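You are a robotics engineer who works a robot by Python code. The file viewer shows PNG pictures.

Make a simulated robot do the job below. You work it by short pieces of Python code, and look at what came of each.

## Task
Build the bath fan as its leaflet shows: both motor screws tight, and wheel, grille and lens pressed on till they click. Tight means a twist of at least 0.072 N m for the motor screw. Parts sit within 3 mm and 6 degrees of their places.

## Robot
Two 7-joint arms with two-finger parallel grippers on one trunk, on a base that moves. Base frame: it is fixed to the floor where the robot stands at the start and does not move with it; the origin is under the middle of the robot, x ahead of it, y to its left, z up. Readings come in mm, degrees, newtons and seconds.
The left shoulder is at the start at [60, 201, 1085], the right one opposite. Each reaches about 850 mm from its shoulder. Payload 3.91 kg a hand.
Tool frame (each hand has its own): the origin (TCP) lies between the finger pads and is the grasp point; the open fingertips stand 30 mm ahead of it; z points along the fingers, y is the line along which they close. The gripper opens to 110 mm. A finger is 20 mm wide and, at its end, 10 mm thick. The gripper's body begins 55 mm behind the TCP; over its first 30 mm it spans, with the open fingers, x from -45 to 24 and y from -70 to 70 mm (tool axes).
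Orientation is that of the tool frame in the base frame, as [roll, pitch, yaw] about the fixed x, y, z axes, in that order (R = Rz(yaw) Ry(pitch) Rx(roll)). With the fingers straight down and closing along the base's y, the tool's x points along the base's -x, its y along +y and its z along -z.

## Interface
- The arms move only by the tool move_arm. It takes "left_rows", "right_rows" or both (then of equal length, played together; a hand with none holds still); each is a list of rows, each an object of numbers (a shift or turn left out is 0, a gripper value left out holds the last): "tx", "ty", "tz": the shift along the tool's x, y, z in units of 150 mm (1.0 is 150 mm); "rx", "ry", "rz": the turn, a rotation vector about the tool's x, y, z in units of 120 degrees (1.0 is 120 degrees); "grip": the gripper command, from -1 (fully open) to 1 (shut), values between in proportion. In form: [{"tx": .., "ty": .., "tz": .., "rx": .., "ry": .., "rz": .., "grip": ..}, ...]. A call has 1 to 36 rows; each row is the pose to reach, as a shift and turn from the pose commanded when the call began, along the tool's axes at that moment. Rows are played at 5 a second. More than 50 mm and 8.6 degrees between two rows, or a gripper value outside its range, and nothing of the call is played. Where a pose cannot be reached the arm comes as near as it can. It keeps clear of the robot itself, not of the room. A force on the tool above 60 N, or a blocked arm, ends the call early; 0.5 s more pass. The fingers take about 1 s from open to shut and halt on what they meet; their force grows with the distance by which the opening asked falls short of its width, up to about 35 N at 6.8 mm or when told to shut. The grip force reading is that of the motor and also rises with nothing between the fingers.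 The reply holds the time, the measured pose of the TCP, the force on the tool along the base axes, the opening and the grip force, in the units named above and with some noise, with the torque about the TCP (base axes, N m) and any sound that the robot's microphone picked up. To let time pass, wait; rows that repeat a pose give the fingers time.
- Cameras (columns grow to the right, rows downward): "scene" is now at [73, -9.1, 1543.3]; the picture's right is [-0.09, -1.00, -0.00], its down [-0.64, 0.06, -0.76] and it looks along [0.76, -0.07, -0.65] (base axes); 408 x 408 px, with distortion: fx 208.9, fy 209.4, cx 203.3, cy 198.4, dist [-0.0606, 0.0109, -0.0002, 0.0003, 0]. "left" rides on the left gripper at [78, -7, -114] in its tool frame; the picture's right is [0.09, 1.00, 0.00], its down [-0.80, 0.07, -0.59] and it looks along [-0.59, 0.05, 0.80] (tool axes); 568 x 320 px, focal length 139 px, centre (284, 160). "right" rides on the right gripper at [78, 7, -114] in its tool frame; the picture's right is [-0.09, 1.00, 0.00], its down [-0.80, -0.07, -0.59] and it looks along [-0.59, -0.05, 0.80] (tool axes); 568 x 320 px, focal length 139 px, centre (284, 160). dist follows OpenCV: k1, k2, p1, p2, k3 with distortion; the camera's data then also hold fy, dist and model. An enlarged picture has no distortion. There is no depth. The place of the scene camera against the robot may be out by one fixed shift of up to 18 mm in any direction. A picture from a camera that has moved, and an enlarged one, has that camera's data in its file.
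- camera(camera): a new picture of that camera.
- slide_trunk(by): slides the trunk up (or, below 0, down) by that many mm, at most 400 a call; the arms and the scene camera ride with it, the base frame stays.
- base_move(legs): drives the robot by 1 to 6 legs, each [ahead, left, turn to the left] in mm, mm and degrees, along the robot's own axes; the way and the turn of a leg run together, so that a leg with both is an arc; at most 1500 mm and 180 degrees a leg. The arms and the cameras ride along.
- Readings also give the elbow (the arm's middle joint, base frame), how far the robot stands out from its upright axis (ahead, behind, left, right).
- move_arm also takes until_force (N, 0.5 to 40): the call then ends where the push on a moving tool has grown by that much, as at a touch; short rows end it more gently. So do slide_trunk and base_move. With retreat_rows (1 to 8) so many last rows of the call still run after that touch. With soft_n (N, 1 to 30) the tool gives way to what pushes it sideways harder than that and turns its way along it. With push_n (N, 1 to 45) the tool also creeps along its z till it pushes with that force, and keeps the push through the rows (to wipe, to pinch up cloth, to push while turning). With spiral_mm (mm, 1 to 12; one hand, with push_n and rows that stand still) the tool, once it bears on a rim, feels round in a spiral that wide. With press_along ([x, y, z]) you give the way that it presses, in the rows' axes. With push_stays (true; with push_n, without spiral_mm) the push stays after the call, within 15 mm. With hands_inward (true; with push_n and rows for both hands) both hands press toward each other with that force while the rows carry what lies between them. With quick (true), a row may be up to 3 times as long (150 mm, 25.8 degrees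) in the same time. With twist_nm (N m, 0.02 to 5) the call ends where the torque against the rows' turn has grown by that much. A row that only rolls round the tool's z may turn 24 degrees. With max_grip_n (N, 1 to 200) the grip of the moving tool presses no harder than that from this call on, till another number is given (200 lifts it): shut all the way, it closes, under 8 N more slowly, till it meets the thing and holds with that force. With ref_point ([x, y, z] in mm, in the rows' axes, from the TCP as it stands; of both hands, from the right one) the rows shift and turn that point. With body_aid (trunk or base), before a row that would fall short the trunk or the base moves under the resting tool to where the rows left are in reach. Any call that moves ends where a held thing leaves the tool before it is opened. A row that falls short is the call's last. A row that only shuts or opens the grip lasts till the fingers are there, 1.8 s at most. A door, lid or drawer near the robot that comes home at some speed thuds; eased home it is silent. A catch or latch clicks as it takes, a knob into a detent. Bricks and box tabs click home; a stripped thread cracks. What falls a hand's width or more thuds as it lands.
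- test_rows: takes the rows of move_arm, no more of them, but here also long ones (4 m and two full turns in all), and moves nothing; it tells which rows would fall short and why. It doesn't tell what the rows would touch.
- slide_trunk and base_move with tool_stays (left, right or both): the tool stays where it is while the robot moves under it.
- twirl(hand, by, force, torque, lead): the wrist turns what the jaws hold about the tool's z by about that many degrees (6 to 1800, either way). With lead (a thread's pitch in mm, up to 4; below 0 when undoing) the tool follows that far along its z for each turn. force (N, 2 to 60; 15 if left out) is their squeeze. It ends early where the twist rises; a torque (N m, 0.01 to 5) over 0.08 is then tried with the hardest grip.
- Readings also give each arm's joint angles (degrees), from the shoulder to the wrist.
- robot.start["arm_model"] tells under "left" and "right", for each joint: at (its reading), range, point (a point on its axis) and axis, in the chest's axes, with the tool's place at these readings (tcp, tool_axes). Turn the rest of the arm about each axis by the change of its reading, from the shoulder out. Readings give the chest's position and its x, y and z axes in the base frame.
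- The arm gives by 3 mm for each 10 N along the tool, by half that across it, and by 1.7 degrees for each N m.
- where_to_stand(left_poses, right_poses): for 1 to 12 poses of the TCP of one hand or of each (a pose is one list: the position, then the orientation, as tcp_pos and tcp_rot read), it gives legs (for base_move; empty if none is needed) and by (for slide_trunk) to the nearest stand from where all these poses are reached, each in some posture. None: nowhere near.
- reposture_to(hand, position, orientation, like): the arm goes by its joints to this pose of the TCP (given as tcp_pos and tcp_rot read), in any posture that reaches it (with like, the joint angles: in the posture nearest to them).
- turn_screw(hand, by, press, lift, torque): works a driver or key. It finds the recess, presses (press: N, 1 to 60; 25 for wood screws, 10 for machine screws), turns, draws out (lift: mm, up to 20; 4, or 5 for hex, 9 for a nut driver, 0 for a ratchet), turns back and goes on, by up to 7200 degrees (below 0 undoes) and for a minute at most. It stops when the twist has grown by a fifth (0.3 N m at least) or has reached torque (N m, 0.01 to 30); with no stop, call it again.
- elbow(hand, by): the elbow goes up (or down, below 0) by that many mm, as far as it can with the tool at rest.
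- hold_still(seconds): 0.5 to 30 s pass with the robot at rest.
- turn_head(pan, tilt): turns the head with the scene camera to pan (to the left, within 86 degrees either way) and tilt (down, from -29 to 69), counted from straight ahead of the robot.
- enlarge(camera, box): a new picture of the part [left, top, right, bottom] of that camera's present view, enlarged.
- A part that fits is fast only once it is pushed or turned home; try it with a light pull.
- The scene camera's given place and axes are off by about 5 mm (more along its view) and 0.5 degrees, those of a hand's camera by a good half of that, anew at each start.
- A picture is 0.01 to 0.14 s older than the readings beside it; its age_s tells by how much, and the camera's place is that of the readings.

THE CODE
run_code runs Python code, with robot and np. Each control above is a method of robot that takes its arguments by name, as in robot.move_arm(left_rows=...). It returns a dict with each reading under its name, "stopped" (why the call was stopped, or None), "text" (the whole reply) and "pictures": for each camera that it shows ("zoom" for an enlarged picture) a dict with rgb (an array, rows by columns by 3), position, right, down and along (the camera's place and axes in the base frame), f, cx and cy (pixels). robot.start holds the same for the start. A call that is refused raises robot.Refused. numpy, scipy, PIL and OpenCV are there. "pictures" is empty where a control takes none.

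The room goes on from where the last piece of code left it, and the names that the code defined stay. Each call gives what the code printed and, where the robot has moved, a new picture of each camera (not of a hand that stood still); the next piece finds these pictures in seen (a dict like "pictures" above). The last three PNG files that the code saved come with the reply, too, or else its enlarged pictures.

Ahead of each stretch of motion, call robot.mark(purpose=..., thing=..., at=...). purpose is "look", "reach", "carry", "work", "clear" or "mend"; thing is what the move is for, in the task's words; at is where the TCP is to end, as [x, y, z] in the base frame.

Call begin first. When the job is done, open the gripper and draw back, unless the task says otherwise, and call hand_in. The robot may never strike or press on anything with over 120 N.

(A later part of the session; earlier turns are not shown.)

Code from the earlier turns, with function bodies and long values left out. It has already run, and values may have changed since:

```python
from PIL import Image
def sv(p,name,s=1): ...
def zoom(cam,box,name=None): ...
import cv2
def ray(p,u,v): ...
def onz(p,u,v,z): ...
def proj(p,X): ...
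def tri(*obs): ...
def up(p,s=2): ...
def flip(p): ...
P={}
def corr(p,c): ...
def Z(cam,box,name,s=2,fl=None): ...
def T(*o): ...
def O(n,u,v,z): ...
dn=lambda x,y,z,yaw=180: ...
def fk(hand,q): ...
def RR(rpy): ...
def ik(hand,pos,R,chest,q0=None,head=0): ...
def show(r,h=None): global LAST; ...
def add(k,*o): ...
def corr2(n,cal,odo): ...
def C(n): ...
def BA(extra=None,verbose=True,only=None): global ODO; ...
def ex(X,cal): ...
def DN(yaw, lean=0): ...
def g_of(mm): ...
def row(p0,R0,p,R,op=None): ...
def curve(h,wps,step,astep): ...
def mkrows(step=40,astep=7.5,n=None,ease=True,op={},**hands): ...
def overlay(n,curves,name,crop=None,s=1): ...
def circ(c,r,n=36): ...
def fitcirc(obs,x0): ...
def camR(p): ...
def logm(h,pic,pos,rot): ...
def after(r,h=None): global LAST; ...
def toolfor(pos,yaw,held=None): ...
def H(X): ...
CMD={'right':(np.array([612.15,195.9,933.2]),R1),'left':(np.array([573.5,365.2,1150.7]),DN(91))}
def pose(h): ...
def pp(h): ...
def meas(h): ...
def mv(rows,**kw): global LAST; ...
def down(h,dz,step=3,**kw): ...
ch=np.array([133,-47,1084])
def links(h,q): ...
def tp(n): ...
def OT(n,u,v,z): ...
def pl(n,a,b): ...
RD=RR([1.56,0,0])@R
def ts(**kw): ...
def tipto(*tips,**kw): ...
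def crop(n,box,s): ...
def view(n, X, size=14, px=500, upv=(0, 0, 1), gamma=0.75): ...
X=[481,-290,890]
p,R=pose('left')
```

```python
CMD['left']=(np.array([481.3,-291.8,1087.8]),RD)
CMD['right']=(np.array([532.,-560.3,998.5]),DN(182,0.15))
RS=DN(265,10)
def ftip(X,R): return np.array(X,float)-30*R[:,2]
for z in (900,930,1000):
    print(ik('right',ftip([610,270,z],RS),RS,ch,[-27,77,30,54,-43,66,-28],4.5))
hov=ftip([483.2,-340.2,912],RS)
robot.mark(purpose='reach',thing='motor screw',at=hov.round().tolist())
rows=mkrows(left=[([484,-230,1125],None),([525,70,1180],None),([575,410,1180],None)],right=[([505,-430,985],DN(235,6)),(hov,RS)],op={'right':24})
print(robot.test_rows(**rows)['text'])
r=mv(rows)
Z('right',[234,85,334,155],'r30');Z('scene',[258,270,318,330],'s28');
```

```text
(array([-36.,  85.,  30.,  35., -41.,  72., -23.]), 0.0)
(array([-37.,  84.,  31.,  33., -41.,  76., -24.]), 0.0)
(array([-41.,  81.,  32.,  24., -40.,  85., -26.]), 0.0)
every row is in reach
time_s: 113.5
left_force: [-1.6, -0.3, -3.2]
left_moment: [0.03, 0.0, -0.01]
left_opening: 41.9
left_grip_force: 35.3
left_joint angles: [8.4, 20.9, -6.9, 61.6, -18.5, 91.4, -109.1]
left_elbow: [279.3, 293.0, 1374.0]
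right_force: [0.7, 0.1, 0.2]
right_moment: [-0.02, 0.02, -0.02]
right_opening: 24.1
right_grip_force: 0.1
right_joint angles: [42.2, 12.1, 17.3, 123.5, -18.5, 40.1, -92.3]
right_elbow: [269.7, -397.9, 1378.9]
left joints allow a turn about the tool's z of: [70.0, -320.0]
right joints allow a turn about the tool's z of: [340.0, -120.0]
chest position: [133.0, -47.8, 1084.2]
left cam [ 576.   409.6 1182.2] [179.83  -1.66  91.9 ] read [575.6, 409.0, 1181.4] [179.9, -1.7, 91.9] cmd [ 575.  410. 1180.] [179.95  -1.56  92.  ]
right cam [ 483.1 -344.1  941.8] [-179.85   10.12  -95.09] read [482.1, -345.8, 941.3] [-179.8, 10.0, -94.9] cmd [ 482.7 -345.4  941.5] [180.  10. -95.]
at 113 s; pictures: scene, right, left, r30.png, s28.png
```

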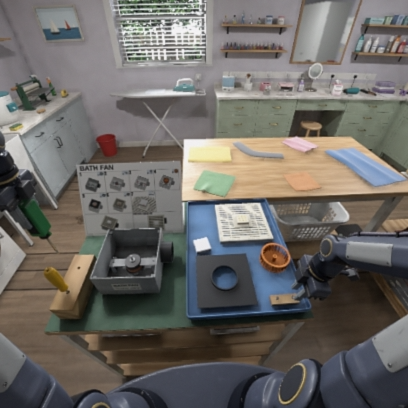

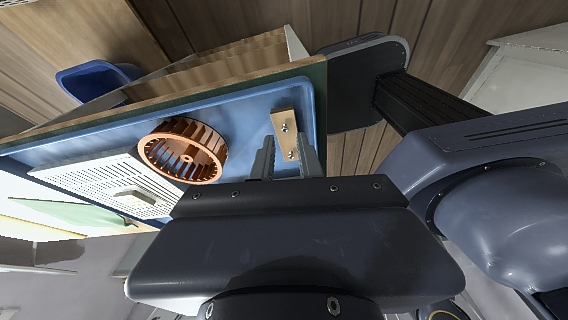

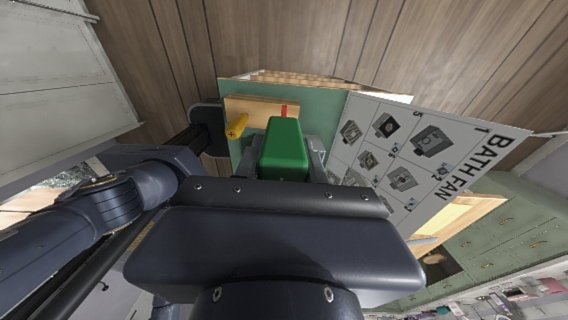

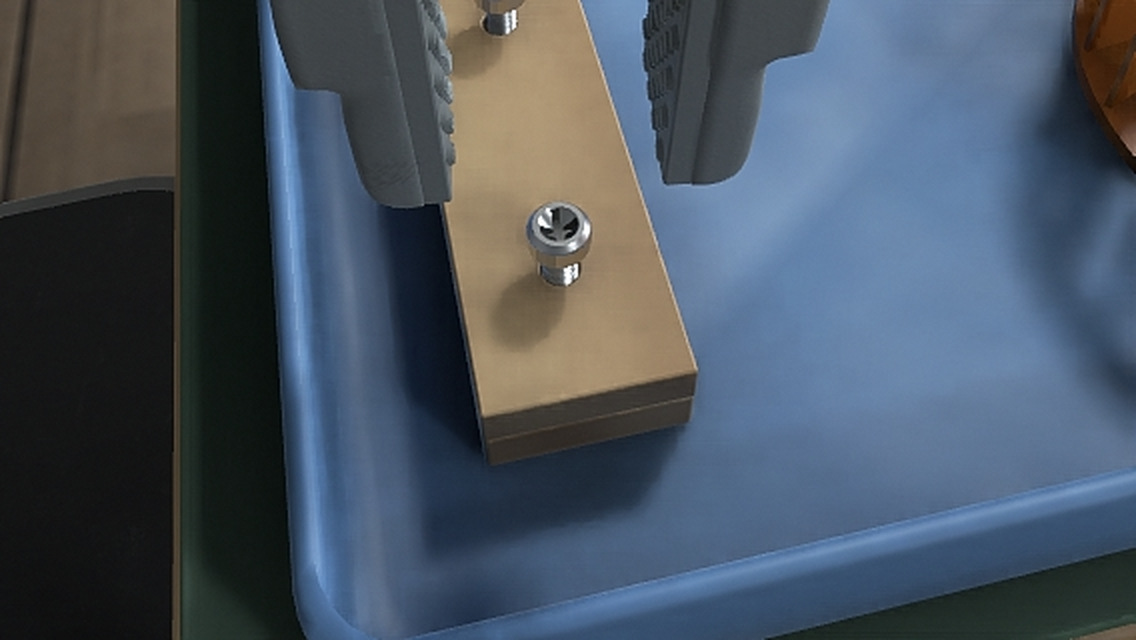

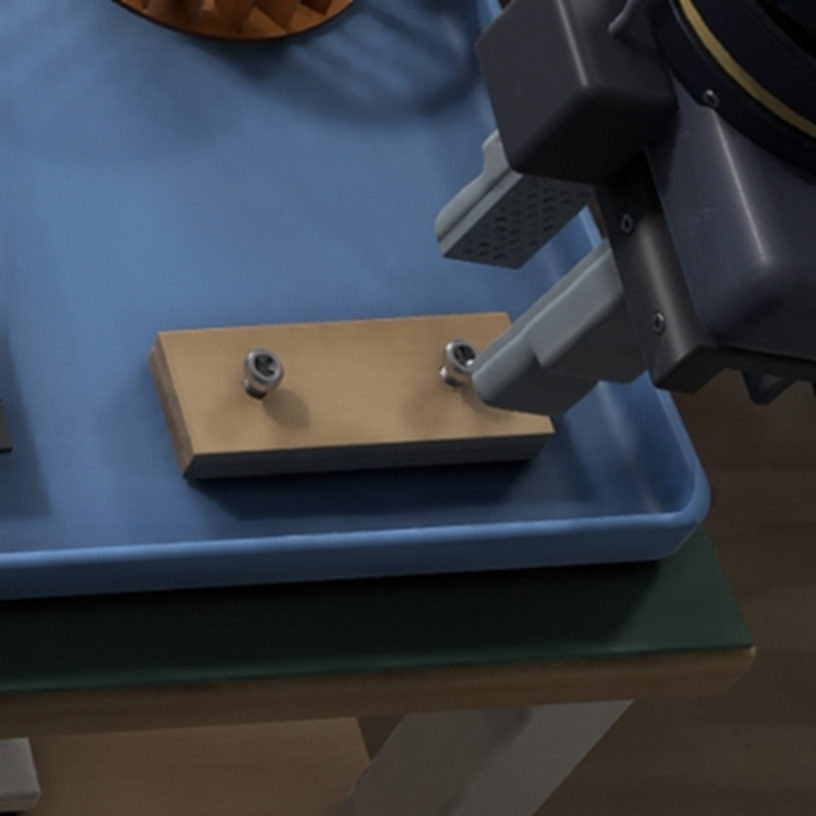

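```python
fc,e=T(('r30',664,184),('s28',517,268));sc,e2=T(('r30',559,222),('s28',463,353))
print(fc,e,sc,e2,T(('r30',484,417),('s28',554,432)),T(('r30',697,371),('s28',507,312)))
p,R=tp('r30');print('in tool: corner',R.T@(fc-p),'screw',R.T@(sc-p))
print(OT('r30',664,184,30),OT('r30',451,202,30))
o,d=ray(C('s28'),442,256);n=R[:,1];X2=o+d*((fc-o)@n)/(d@n);print('other corner',X2,R.T@(X2-p))
# guide heights
print('guide top',T(('s8',230,458),('r6',540,377)),T(('s8',255,378),('r6',603,298)),T(('s8',593,444),('l4',885,371)),T(('s8',604,364),('l4',898,295)))
```

```text
[ 495.6 -350.9  911.9] [0.3, 0.3] [ 484.3 -339.7  890.9] [0.2, 0.2] (array([ 470.4, -360.3,  879.5]), [0.6, 0.6]) (array([ 499.4, -359. ,  880. ]), [0.4, 0.4])
in tool: corner [ 10.80199595 -13.02033457  28.52543111] screw [ 4.49844023 -0.71154939 50.95061768]
[  9.88 -13.46  30.  ] [10.11 12.61 30.  ]
other corner [ 497.24184009 -332.49343393  914.2891786 ] [ -7.80986975 -13.02033457  29.42205973]
guide top (array([589.4, 266.2, 905.4]), [0.3, 0.3]) (array([626.3, 268.2, 905.1]), [0.3, 0.3]) (array([597.7, 124.4, 899.8]), [0.0, 0.0]) (array([634.5, 126. , 901.2]), [0.2, 0.2])
at 113 s; pictures: none, as the robot has not moved
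```

```python
p,R=pose('right')
GS2=p+[0.4,0.9,-27.5]
robot.mark(purpose='reach',thing='motor screw',at=GS2.round().tolist())
r=mv(mkrows(right=[(GS2,None)],step=12,op={'right':18}))
Z('right',[244,110,324,160],'r31')
r=mv({'right_rows':[{'grip':1}]})
Z('right',[244,110,324,160],'r32');Z('scene',[268,278,312,322],'s29');
```

```text
time_s: 114.8
right_force: [-0.8, -0.2, 0.4]
right_moment: [0.0, 0.0, -0.01]
right_opening: 18.3
right_grip_force: 0.1
right_joint angles: [41.7, 16.6, 15.5, 124.3, -22.0, 35.2, -90.1]
right_elbow: [291.0, -410.4, 1367.3]
right joints allow a turn about the tool's z of: [340.0, -120.0]
chest position: [133.0, -47.8, 1084.2]
right cam [ 482.7 -344.1  914.8] [-179.89   10.04  -95.11] read [482.4, -344.1, 914.9] [-179.8, 10.0, -95.0] cmd [ 483.1 -344.5  914. ] [180.  10. -95.]
time_s: 115.6
right_force: [0.2, 0.2, 0.1]
right_mean force: [0.13, 0.34, -0.04]
right_moment: [0.0, -0.01, 0.02]
right_opening: 7.8
right_grip_force: 34.9
right_joint angles: [41.6, 16.7, 15.4, 124.3, -22.1, 35.2, -89.9]
right_elbow: [296.2, -407.3, 1367.7]
right joints allow a turn about the tool's z of: [340.0, -120.0]
chest position: [133.0, -47.8, 1084.2]
right cam [ 482.8 -342.8  913.7] [-179.88   10.18  -95.04] read [483.2, -344.9, 913.1] [-179.9, 10.0, -95.0] cmd [ 483.1 -344.5  914. ] [180.  10. -95.]
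at 116 s; pictures: scene, right, r31.png, r32.png, s29.png
```

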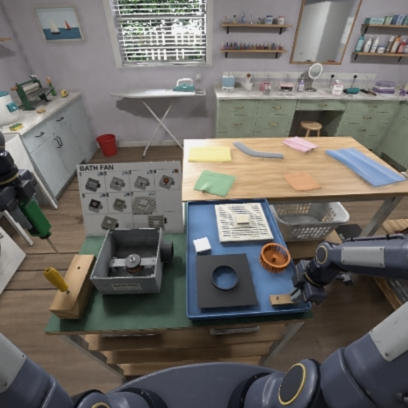

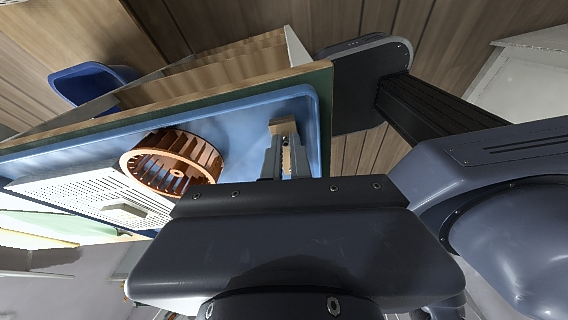

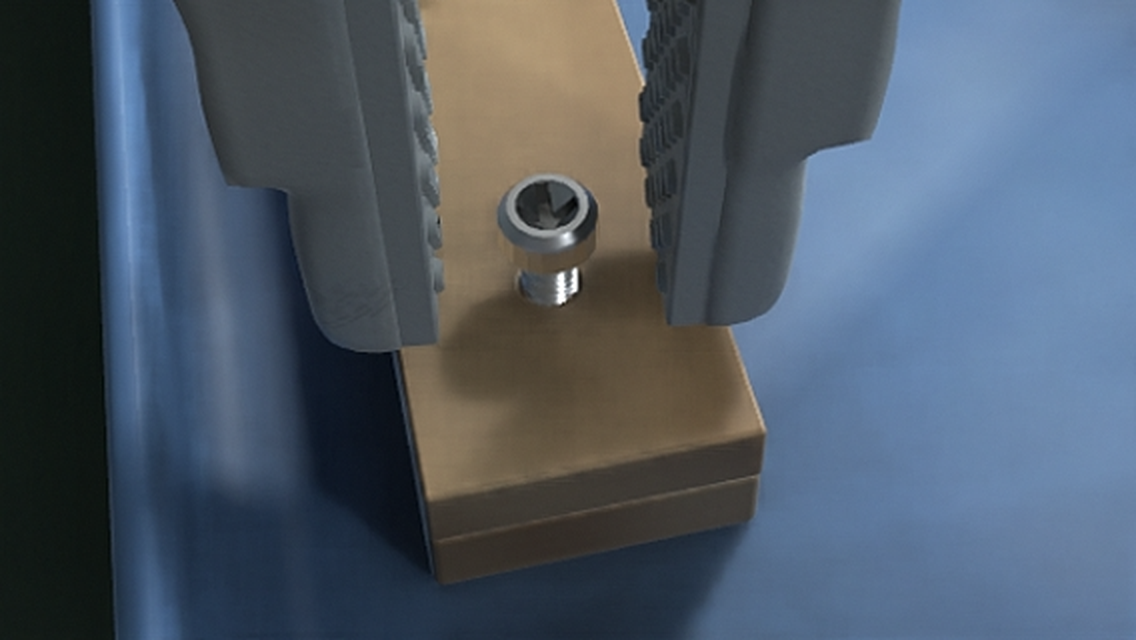

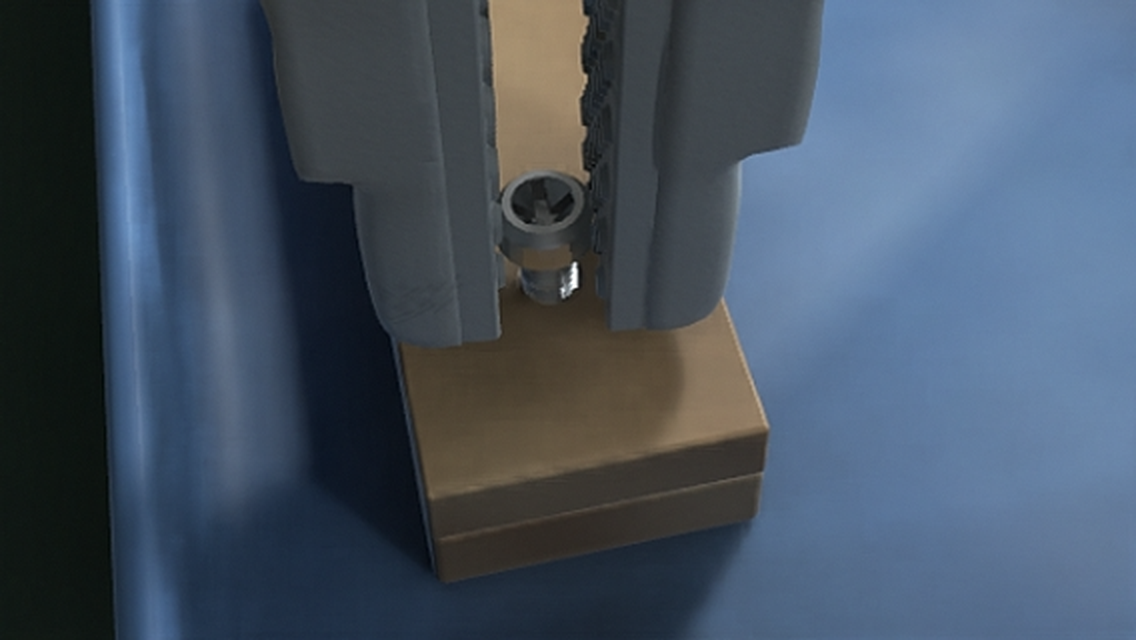

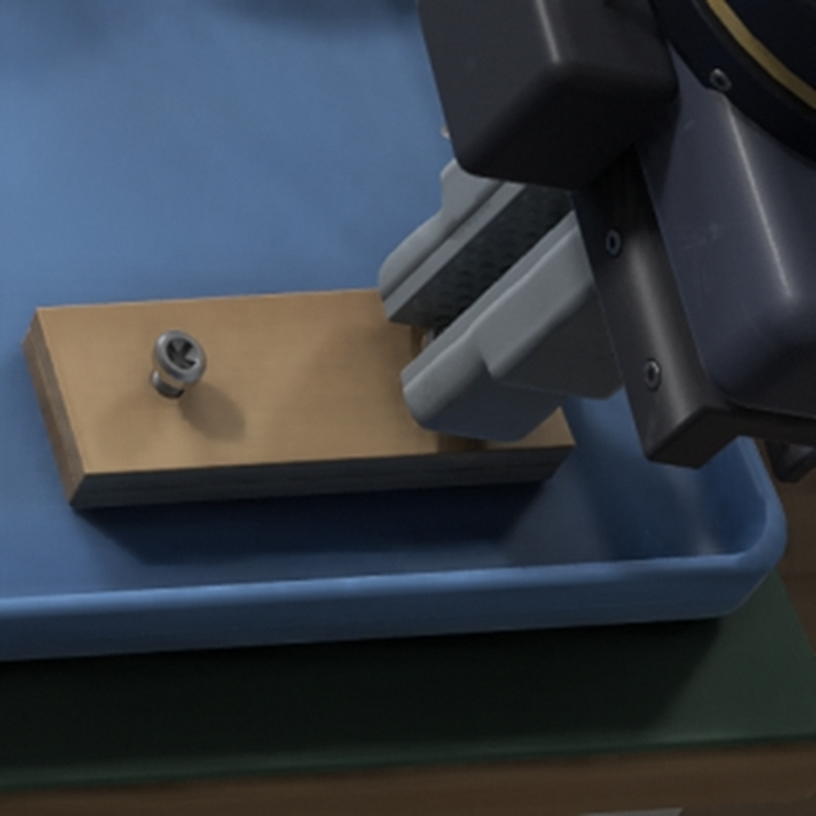

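```python
tg=GS2+[126.9,610,38]
robot.mark(purpose='carry',thing='motor screw',at=tg.round().tolist())
rows=mkrows(right=[(GS2+[0,0,25],None),([545,-80,1025],None),([598,150,1035],None),([609,255,1000],None),(tg,None)],step=42)
print(len(rows['right_rows']),robot.test_rows(**rows)['text'])
r=mv(rows)
Z('right',[234,95,334,160],'r33');Z('scene',[92,240,142,290],'s30');Z('right',[264,120,304,150],'r34');
```

```text
20 every row is in reach
time_s: 120.8
right_force: [0.4, -0.8, -0.4]
right_moment: [0.01, -0.01, 0.02]
right_opening: 7.8
right_grip_force: 34.6
right_joint angles: [-38.3, 82.5, 23.7, 34.7, -33.9, 72.9, -24.8]
right_elbow: [452.0, -40.1, 1195.5]
right joints allow a turn about the tool's z of: [210.0, -150.0]
chest position: [132.2, -46.5, 1086.0]
right cam [609.6 266.4 951.7] [-179.88   10.07  -95.06] read [609.5, 265.3, 952.9] [-179.9, 9.9, -95.0] cmd [610.  265.5 952. ] [180.  10. -95.]
at 121 s; pictures: scene, right, r33.png, s30.png, r34.png
```

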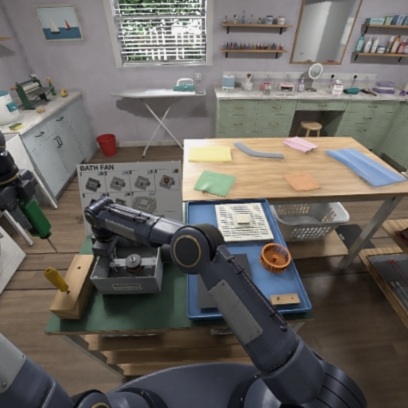

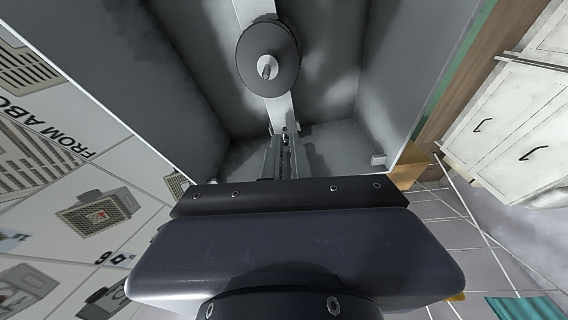

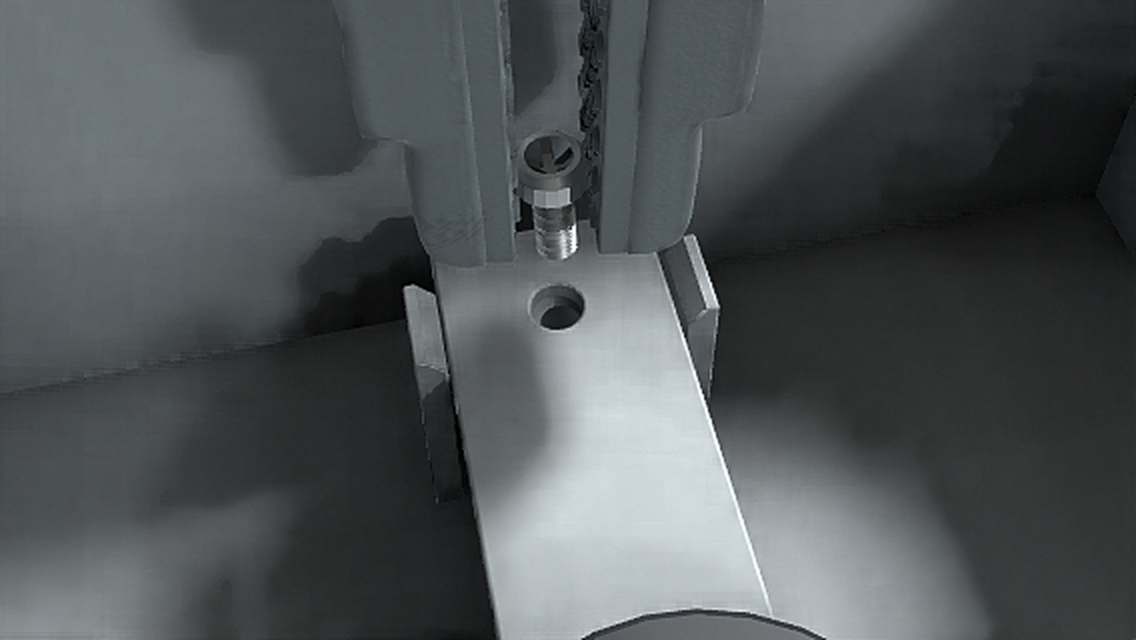

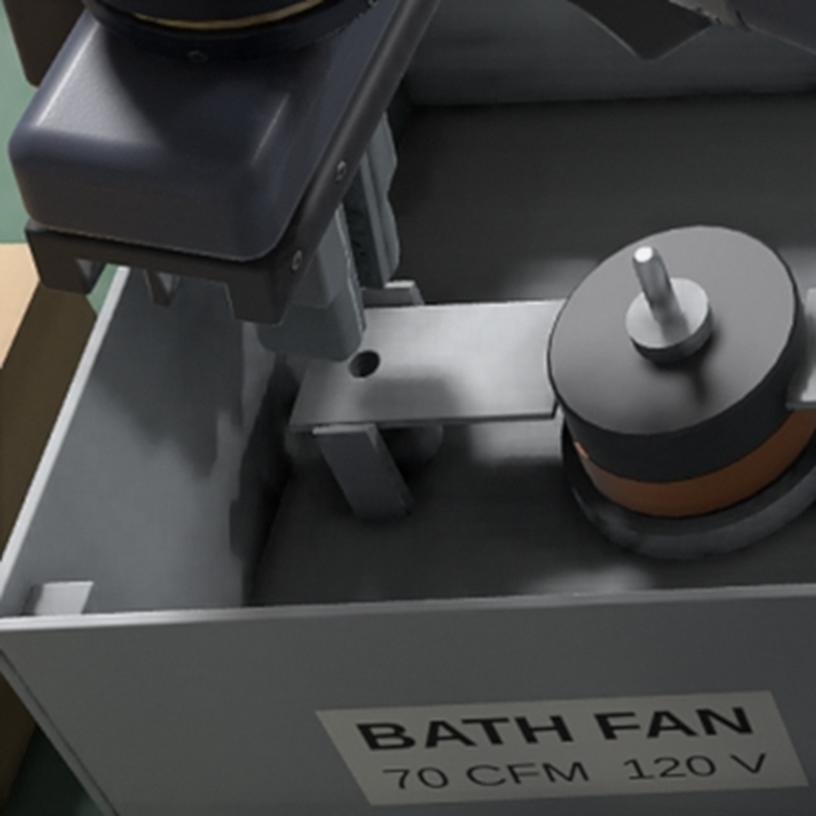

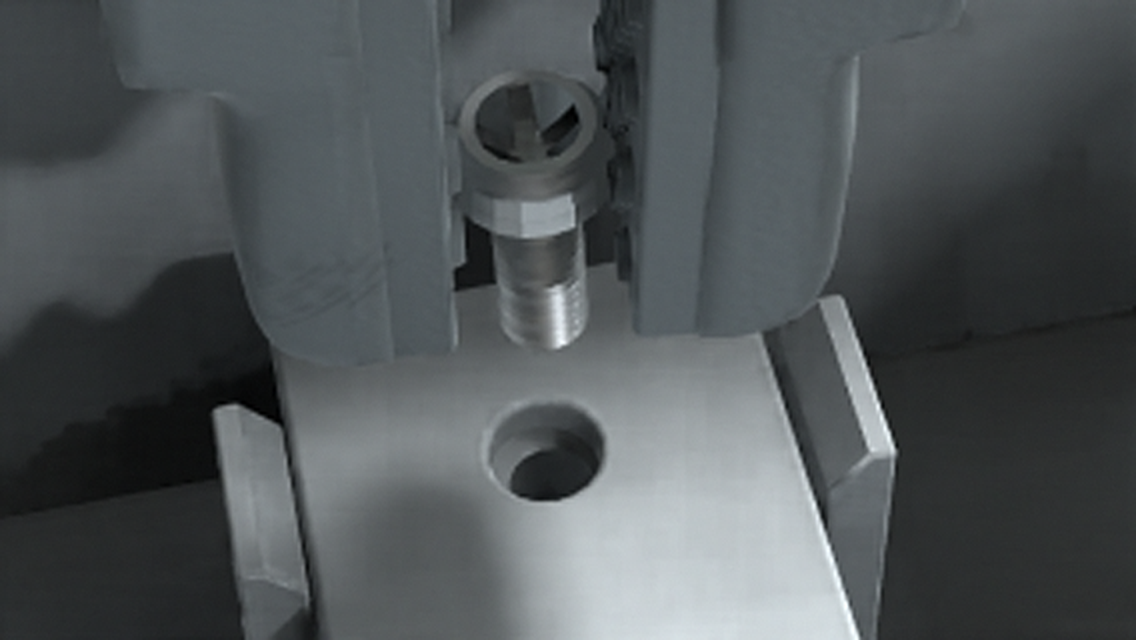

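```python
def screw_off(n,head,bot,hole,boss,zt=25.0):
    p,R=tp(n);hd=p+R@OT(n,*head,zt)
    print('head',hd.round(1))
    for L in (14,16,18): print('bottom',L,O(n,*bot,hd[2]-L))
    print('bracket hole',O(n,*hole,897.3),'boss hole',O(n,*boss,895.3))
screw_off('r34',(528,119),(545,316),(543,450),(551,485))
print(T(('r34',543,450),('s30',364,364)))
print('width check',np.linalg.norm(O('r34',481,455,897.3)-O('r34',605,445,897.3)),H(O('r33',447,345,897.3)),H(O('r33',497,635,897.3)),H(O('r33',659,256,897.3)),H(O('r33',772,612,897.3)))
print('width when held',H(O('r17',508,584,897.5)),H(O('r17',689,565,897.5)))
```

```text
head [610.5 271.5 927.2]
bottom 14 [610.7 269.  913.2]
bottom 16 [610.9 270.4 911.2]
bottom 18 [611.1 271.9 909.2]
bracket hole [610.6 270.9 897.3] boss hole [610.8 269.7 895.3]
(array([610.5, 270.6, 897.5]), [0.1, 0.1])
width check 7.424284477308209 [-14.1  70.6 897.3] [-14.   33.9 897.3] [ 15.5  78.1 897.3] [ 15.6  30.  897.3]
width when held [-12.5 -83.1 897.5] [ 16.8 -83.  897.5]
at 121 s; pictures: none, as the robot has not moved
```

```python
p,R=pose('right')
r=mv(mkrows(right=[(p+[-0.1,-0.5,-6],None),(p+[-0.1,-0.5,-14.5],None)],step=2.5,ease=False),until_force=3)
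Z('right',[264,120,304,150],'r35');
```

```text
time_s: 122.3
right_force: [-0.1, -0.3, 0.0]
right_moment: [0.03, -0.03, 0.02]
right_opening: 7.8
right_grip_force: 35.0
right_joint angles: [-37.9, 83.3, 23.4, 35.7, -34.1, 71.2, -24.6]
right_elbow: [456.7, -44.0, 1192.5]
right joints allow a turn about the tool's z of: [210.0, -150.0]
chest position: [132.2, -46.4, 1085.9]
right cam [609.  267.  937.2] [-179.96   10.02  -95.08] read [609.1, 265.2, 937.8] [-179.9, 9.9, -95.0] cmd [609.9 265.  937.5] [180.  10. -95.]
at 122 s; pictures: scene, right, r35.png
```

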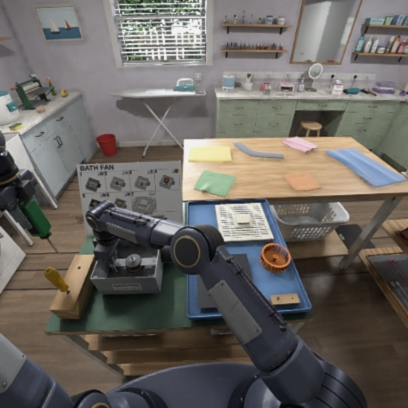

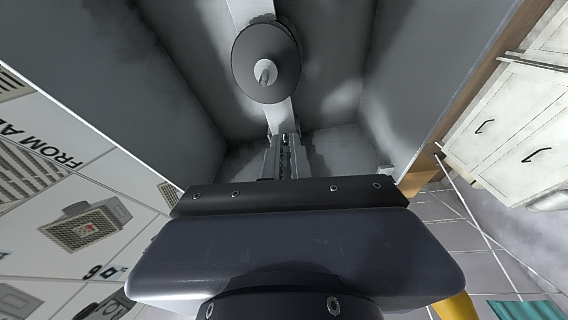

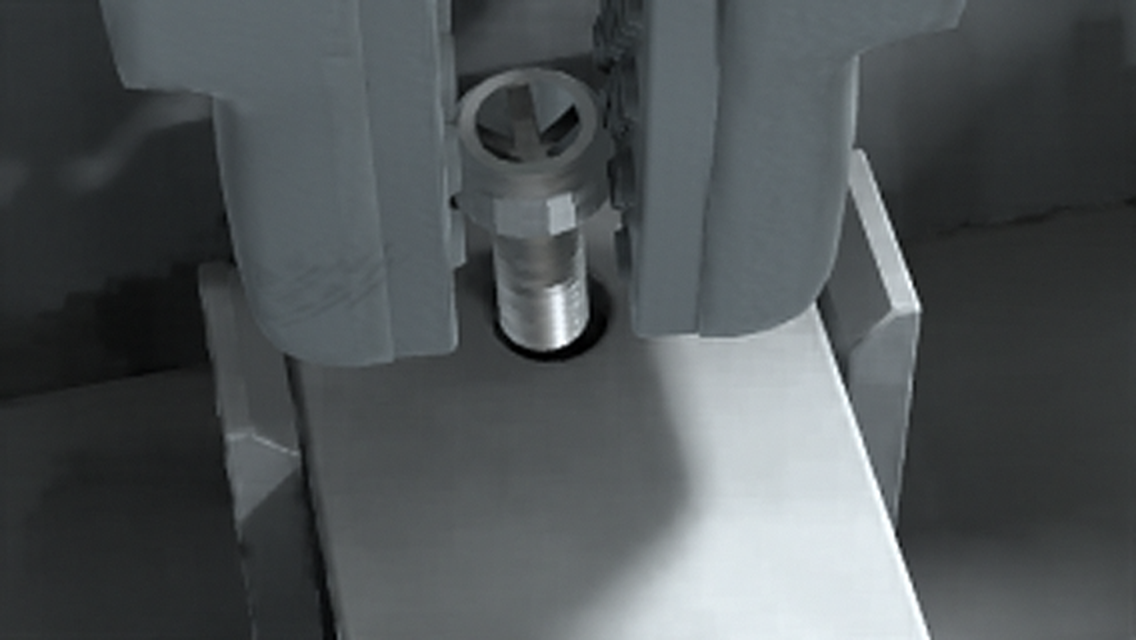

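```python
p,R=pose('right')
r=mv(mkrows(right=[(p+[0.3,0,-1],None),(p+[0.3,0,-7],None)],step=0.8,ease=False),until_force=3.5)
Z('right',[264,120,304,150],'r36');Z('scene',[92,240,142,290],'s31');
```

```text
time_s: 125.0
right_force: [0.8, -1.6, -0.6]
right_moment: [-0.05, 0.03, 0.0]
right_opening: 7.8
right_grip_force: 34.8
right_joint angles: [-37.7, 84.0, 23.2, 35.6, -34.1, 70.5, -24.7]
right_elbow: [457.1, -38.3, 1187.1]
right joints allow a turn about the tool's z of: [210.0, -150.0]
chest position: [132.3, -46.6, 1085.9]
stopped in row 9 (right hand): the force on the tool changed by as much as was asked; the commanded pose now lies on the row's line, as far along as the tool got
right cam [610.3 266.2 929.4] [-179.98   10.    -95.09] read [611.3, 264.5, 930.0] [-179.9, 9.9, -95.0] cmd [610.2 265.  929.7] [180.  10. -95.]
at 125 s; pictures: scene, right, r36.png, s31.png
```

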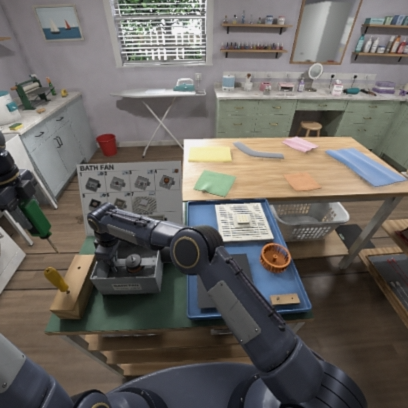

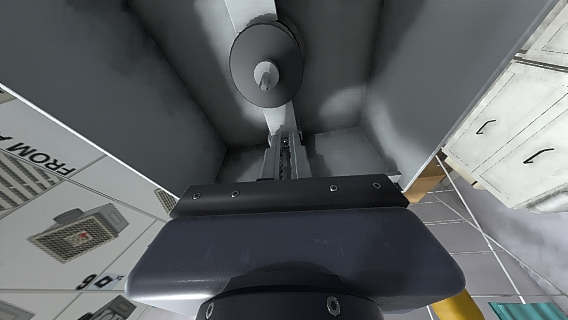

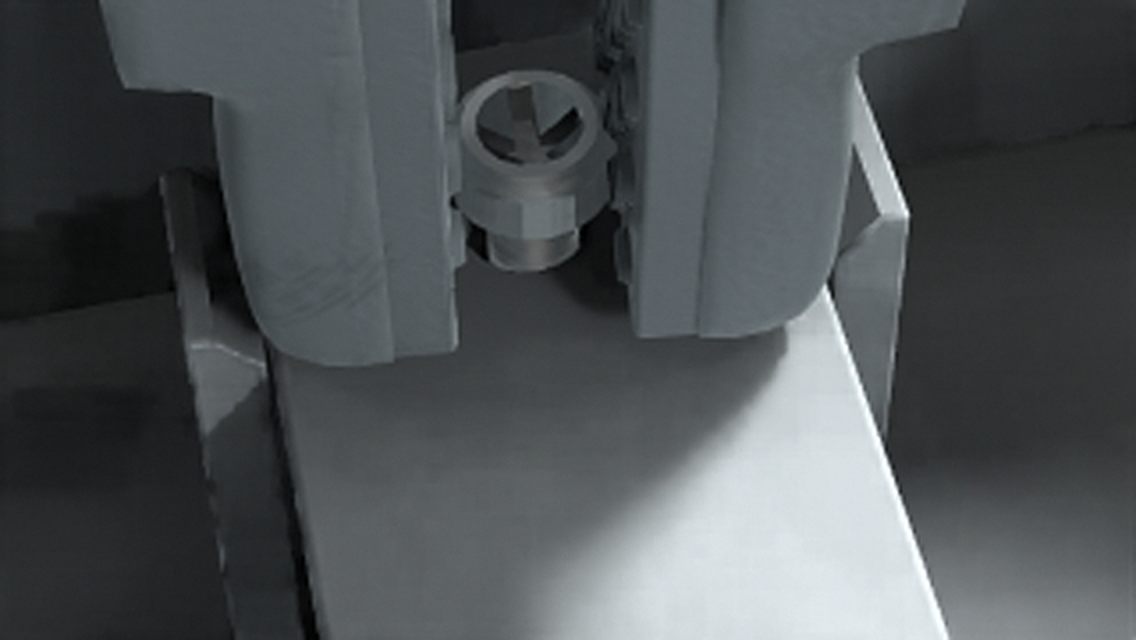

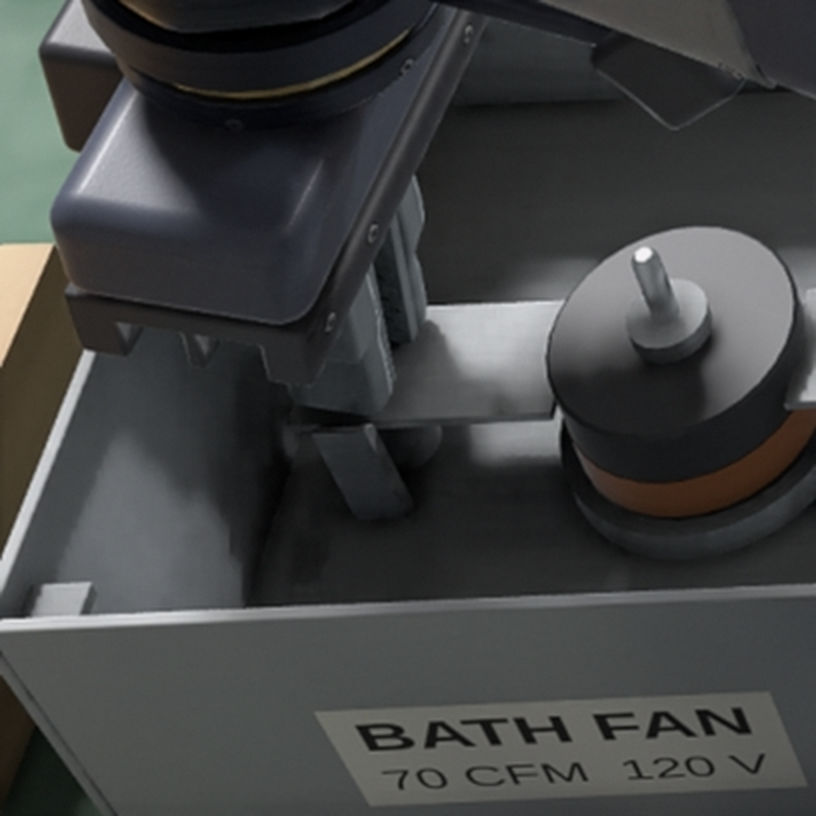

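```python
robot.mark(purpose='clear',thing='motor screw',at=[609,255,1000])
r=mv({'right_rows':[{'grip':g_of(12.5)}]})
Z('right',[264,120,304,150],'r37')
p,R=pose('right');PL=p.copy()
RS1=DN(272)
hov=ftip([481.4,-290.2,910],RS1)
robot.mark(purpose='reach',thing='motor screw',at=hov.round().tolist())
rows=mkrows(right=[(p+[0,0,25],None),([608,245,1010],None),([592,120,1035],DN(267,7)),([495,-230,985],DN(271,1)),(hov,RS1)],step=42)
for i,d in enumerate(rows['right_rows']):
    if i>=4: d['grip']=g_of(22)
r=mv(rows)
Z('right',[234,85,334,155],'r38');Z('scene',[250,265,310,325],'s32');Z('scene',[98,225,168,295],'s33');
```

```text
time_s: 126.0
right_force: [-1.2, 0.9, 1.2]
right_mean force: [0.36, -0.93, 0.39]
right_moment: [-0.02, 0.0, 0.03]
right_opening: 12.9
right_grip_force: 0.4
right_joint angles: [-37.8, 84.1, 23.2, 35.2, -34.1, 70.9, -24.8]
right_elbow: [456.0, -39.8, 1188.9]
right joints allow a turn about the tool's z of: [210.0, -150.0]
chest position: [132.0, -46.5, 1086.0]
right cam [610.9 266.6 930.8] [-179.98    9.8   -95.01] read [610.8, 265.0, 930.4] [-180.0, 9.9, -95.1] cmd [610.2 265.  929.7] [180.  10. -95.]
time_s: 130.2
right_force: [-0.1, -0.7, -0.1]
right_moment: [-0.01, 0.01, -0.01]
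right_opening: 22.1
right_grip_force: 0.0
right_joint angles: [21.6, 13.9, 13.3, 129.0, -37.0, 40.0, -66.6]
right_elbow: [294.1, -377.4, 1383.8]
right joints allow a turn about the tool's z of: [340.0, -110.0]
chest position: [132.4, -48.4, 1085.2]
right cam [ 480.1 -289.4  939.8] [-1.7979e+02  8.0000e-02 -8.8100e+01] read [479.7, -290.7, 940.4] [-179.7, 0.1, -88.2] cmd [ 481.4 -290.2  940. ] [180.  -0. -88.]
at 130 s; pictures: scene, right, r38.png, s32.png, s33.png
```

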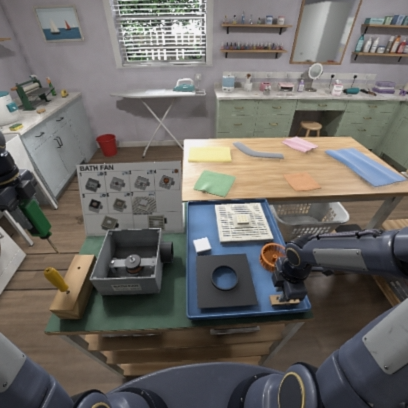

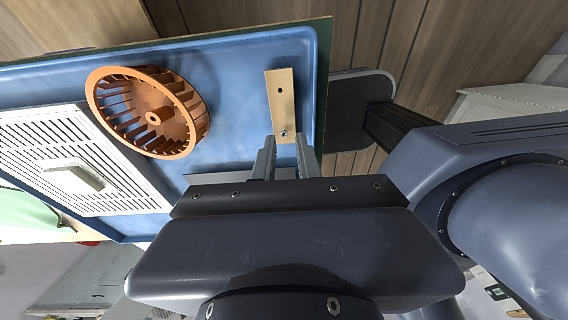

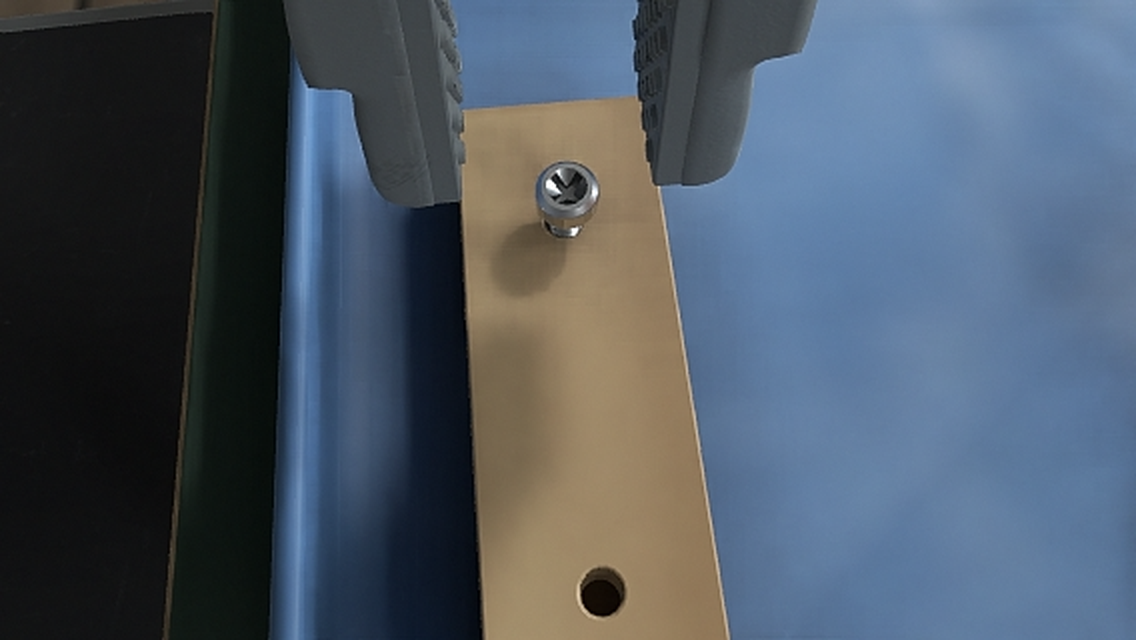

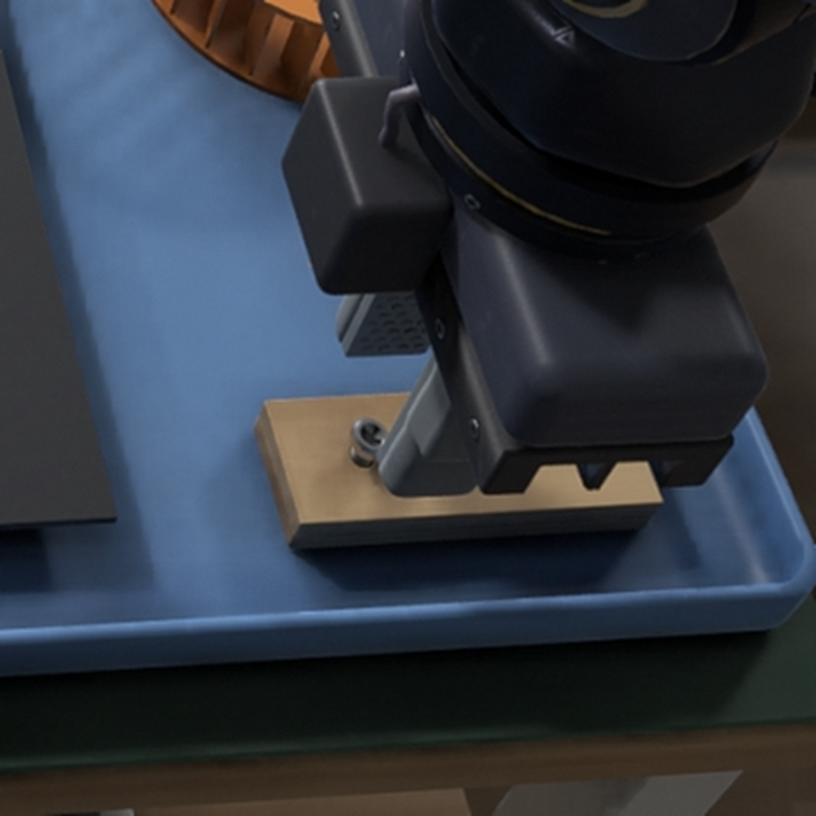

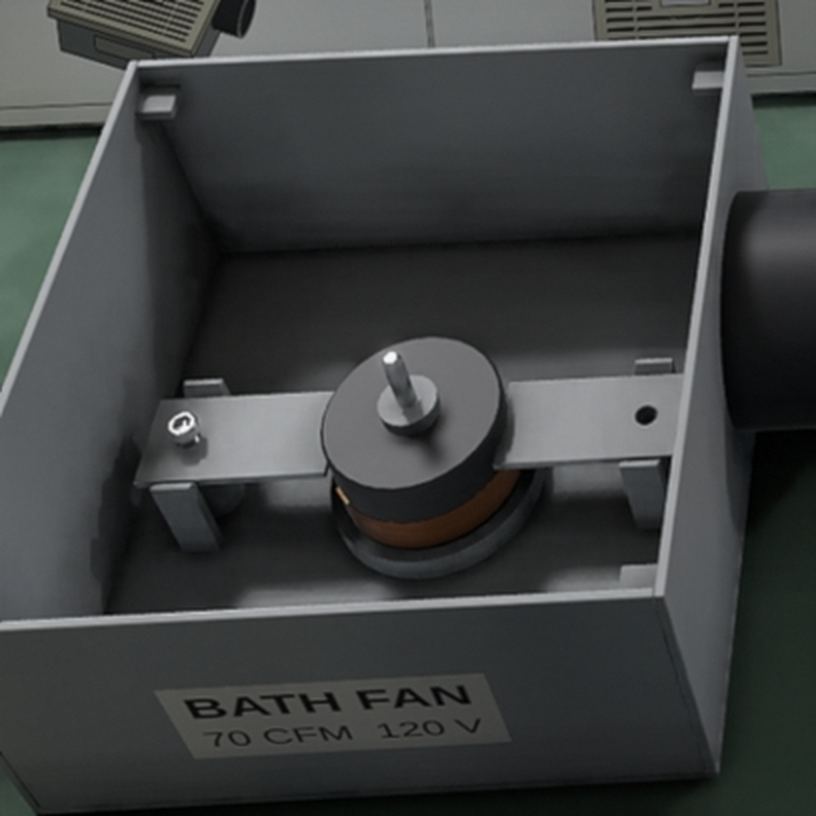

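```python
print('housing',O('s33',131,61,965.8),O('s33',738,37,965.8),O('s33',662,596,965.8),'hole',O('s33',646,414,897.5),'collar',O('s33',408,402,911.5),'screw',O('s33',181,423,905))
print('before',O('s15',135,52,965.8),O('s15',739,32,965.8),O('s15',659,592,965.8),'hole',O('s15',646,410,897.5),O('s15',189,432,897.5))
sc,e=T(('r38',567,186),('s32',371,433));p,R=tp('r38');print(sc,e,R.T@(sc-p),'holes',O('r38',602,593,879.5),O('r38',564,218,879.5))
print(OT('r38',655,185,30),OT('r38',460,201,30))
o,d=ray(C('s32'),345,356);n=R[:,1];fc=p+R@OT('r38',655,185,29.2);X2=o+d*((fc-o)@n)/(d@n);print('other corner',X2,R.T@(X2-p))
sv(P['r37'],'a.png')
```

```text
housing [706.4 301.7 965.8] [714.4 102.7 965.8] [516.2  94.3 965.8] hole [615.9 127.  897.5] collar [612.  198.9 911.5] screw [609.5 271.2 905. ]
before [709.8 300.7 965.8] [716.  101.8 965.8] [516.9  94.4 965.8] hole [616.8 126.4 897.5] [610.6 270.4 897.5]
[ 482.2 -289.5  891.5] [0.3, 0.3] [ 0.25094094 -1.94967517 48.28180274] holes [ 484.4 -338.3  879.5] [ 482.1 -288.5  879.5]
[  9.63 -12.28  30.  ] [ 9.77 11.56 30.  ]
other corner [ 492.12509222 -281.87053006  910.1304433 ] [ -7.07062862 -12.19        29.6984755 ]
at 130 s; pictures: a.png
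```

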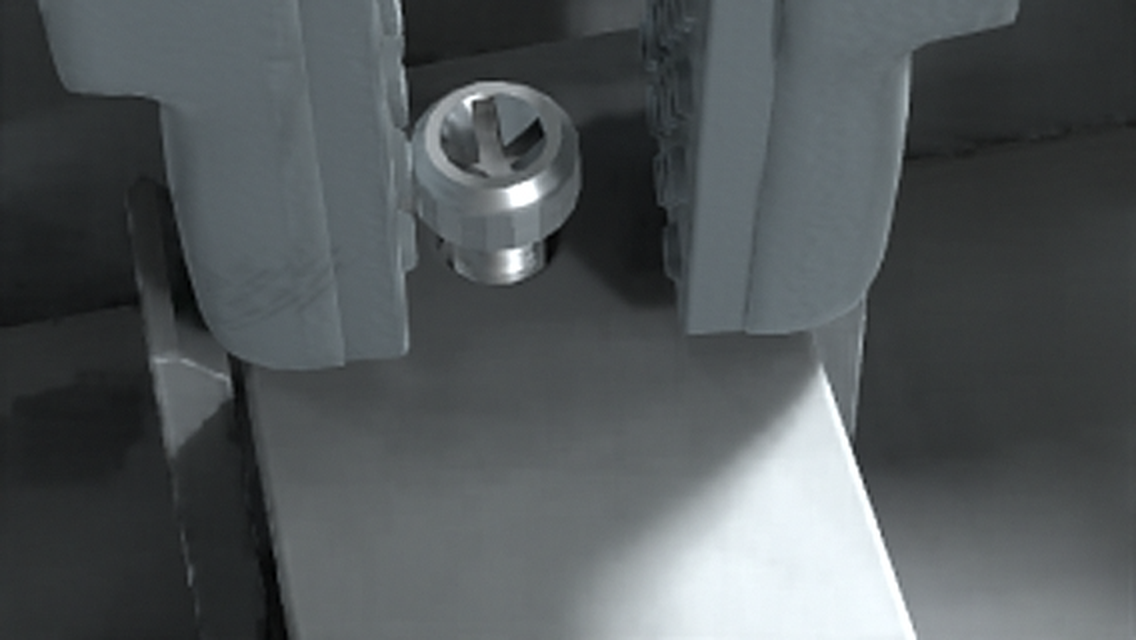

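```python
p,R=pose('right')
GS1=p+[1.5,0.8,-23.2]
robot.mark(purpose='reach',thing='motor screw',at=GS1.round().tolist())
r=mv(mkrows(right=[(GS1,None)],step=12,op={'right':18}))
r=mv({'right_rows':[{'grip':1}]})
Z('right',[244,110,324,160],'r39')
if 6.5<r['right_opening']<9.5:
    tg=GS1+[615.6-482.2,126.9+289.5,37]
    robot.mark(purpose='carry',thing='motor screw',at=tg.round().tolist())
    rows=mkrows(right=[(GS1+[0,0,25],None),([560,-60,1025],None),([608,105,1035],None),([tg[0],tg[1]+6,1000],None),(tg,None)],step=36)
    r=mv(rows)
    Z('right',[264,120,304,150],'r40');Z('scene',[118,235,178,295],'s34');
```

```text
time_s: 132.1
right_force: [0.6, -0.9, 0.0]
right_moment: [-0.04, -0.01, -0.02]
right_opening: 17.7
right_grip_force: 0.1
right_joint angles: [20.7, 18.3, 11.1, 129.4, -41.8, 36.0, -62.3]
right_elbow: [319.7, -380.9, 1375.4]
right joints allow a turn about the tool's z of: [330.0, -120.0]
chest position: [132.5, -48.5, 1085.2]
right cam [ 481.9 -287.4  917.6] [-1.7976e+02  8.0000e-02 -8.8200e+01] read [482.2, -289.7, 916.7] [-179.7, 0.1, -88.2] cmd [ 482.9 -289.4  916.8] [180.  -0. -88.]
time_s: 132.9
right_force: [0.2, 0.1, 0.4]
right_mean force: [-0.12, -0.39, -0.21]
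right_moment: [0.01, 0.01, -0.03]
right_opening: 6.9
right_grip_force: 34.8
right_joint angles: [20.8, 18.2, 11.2, 129.4, -41.6, 36.2, -62.6]
right_elbow: [319.7, -380.9, 1375.4]
right joints allow a turn about the tool's z of: [330.0, -120.0]
chest position: [132.5, -48.5, 1085.2]
right cam [ 481.6 -288.   918.1] [-1.7985e+02  5.0000e-02 -8.8200e+01] read [482.1, -290.1, 918.2] [-179.8, 0.1, -88.2] cmd [ 482.9 -289.4  916.8] [180.  -0. -88.]
time_s: 137.1
right_force: [0.4, 0.7, -0.8]
right_moment: [0.02, -0.01, -0.02]
right_opening: 7.3
right_grip_force: 34.9
right_joint angles: [-27.0, 66.5, 22.4, 62.9, -38.5, 71.2, -29.6]
right_elbow: [472.8, -134.5, 1260.8]
right joints allow a turn about the tool's z of: [240.0, -150.0]
chest position: [133.3, -46.5, 1084.5]
right cam [615.9 128.2 953.3] [-179.84    0.    -88.15] read [616.7, 127.4, 953.4] [-179.8, 0.0, -88.2] cmd [616.3 127.  953.8] [180.  -0. -88.]
at 137 s; pictures: scene, right, r39.png, r40.png, s34.png
```

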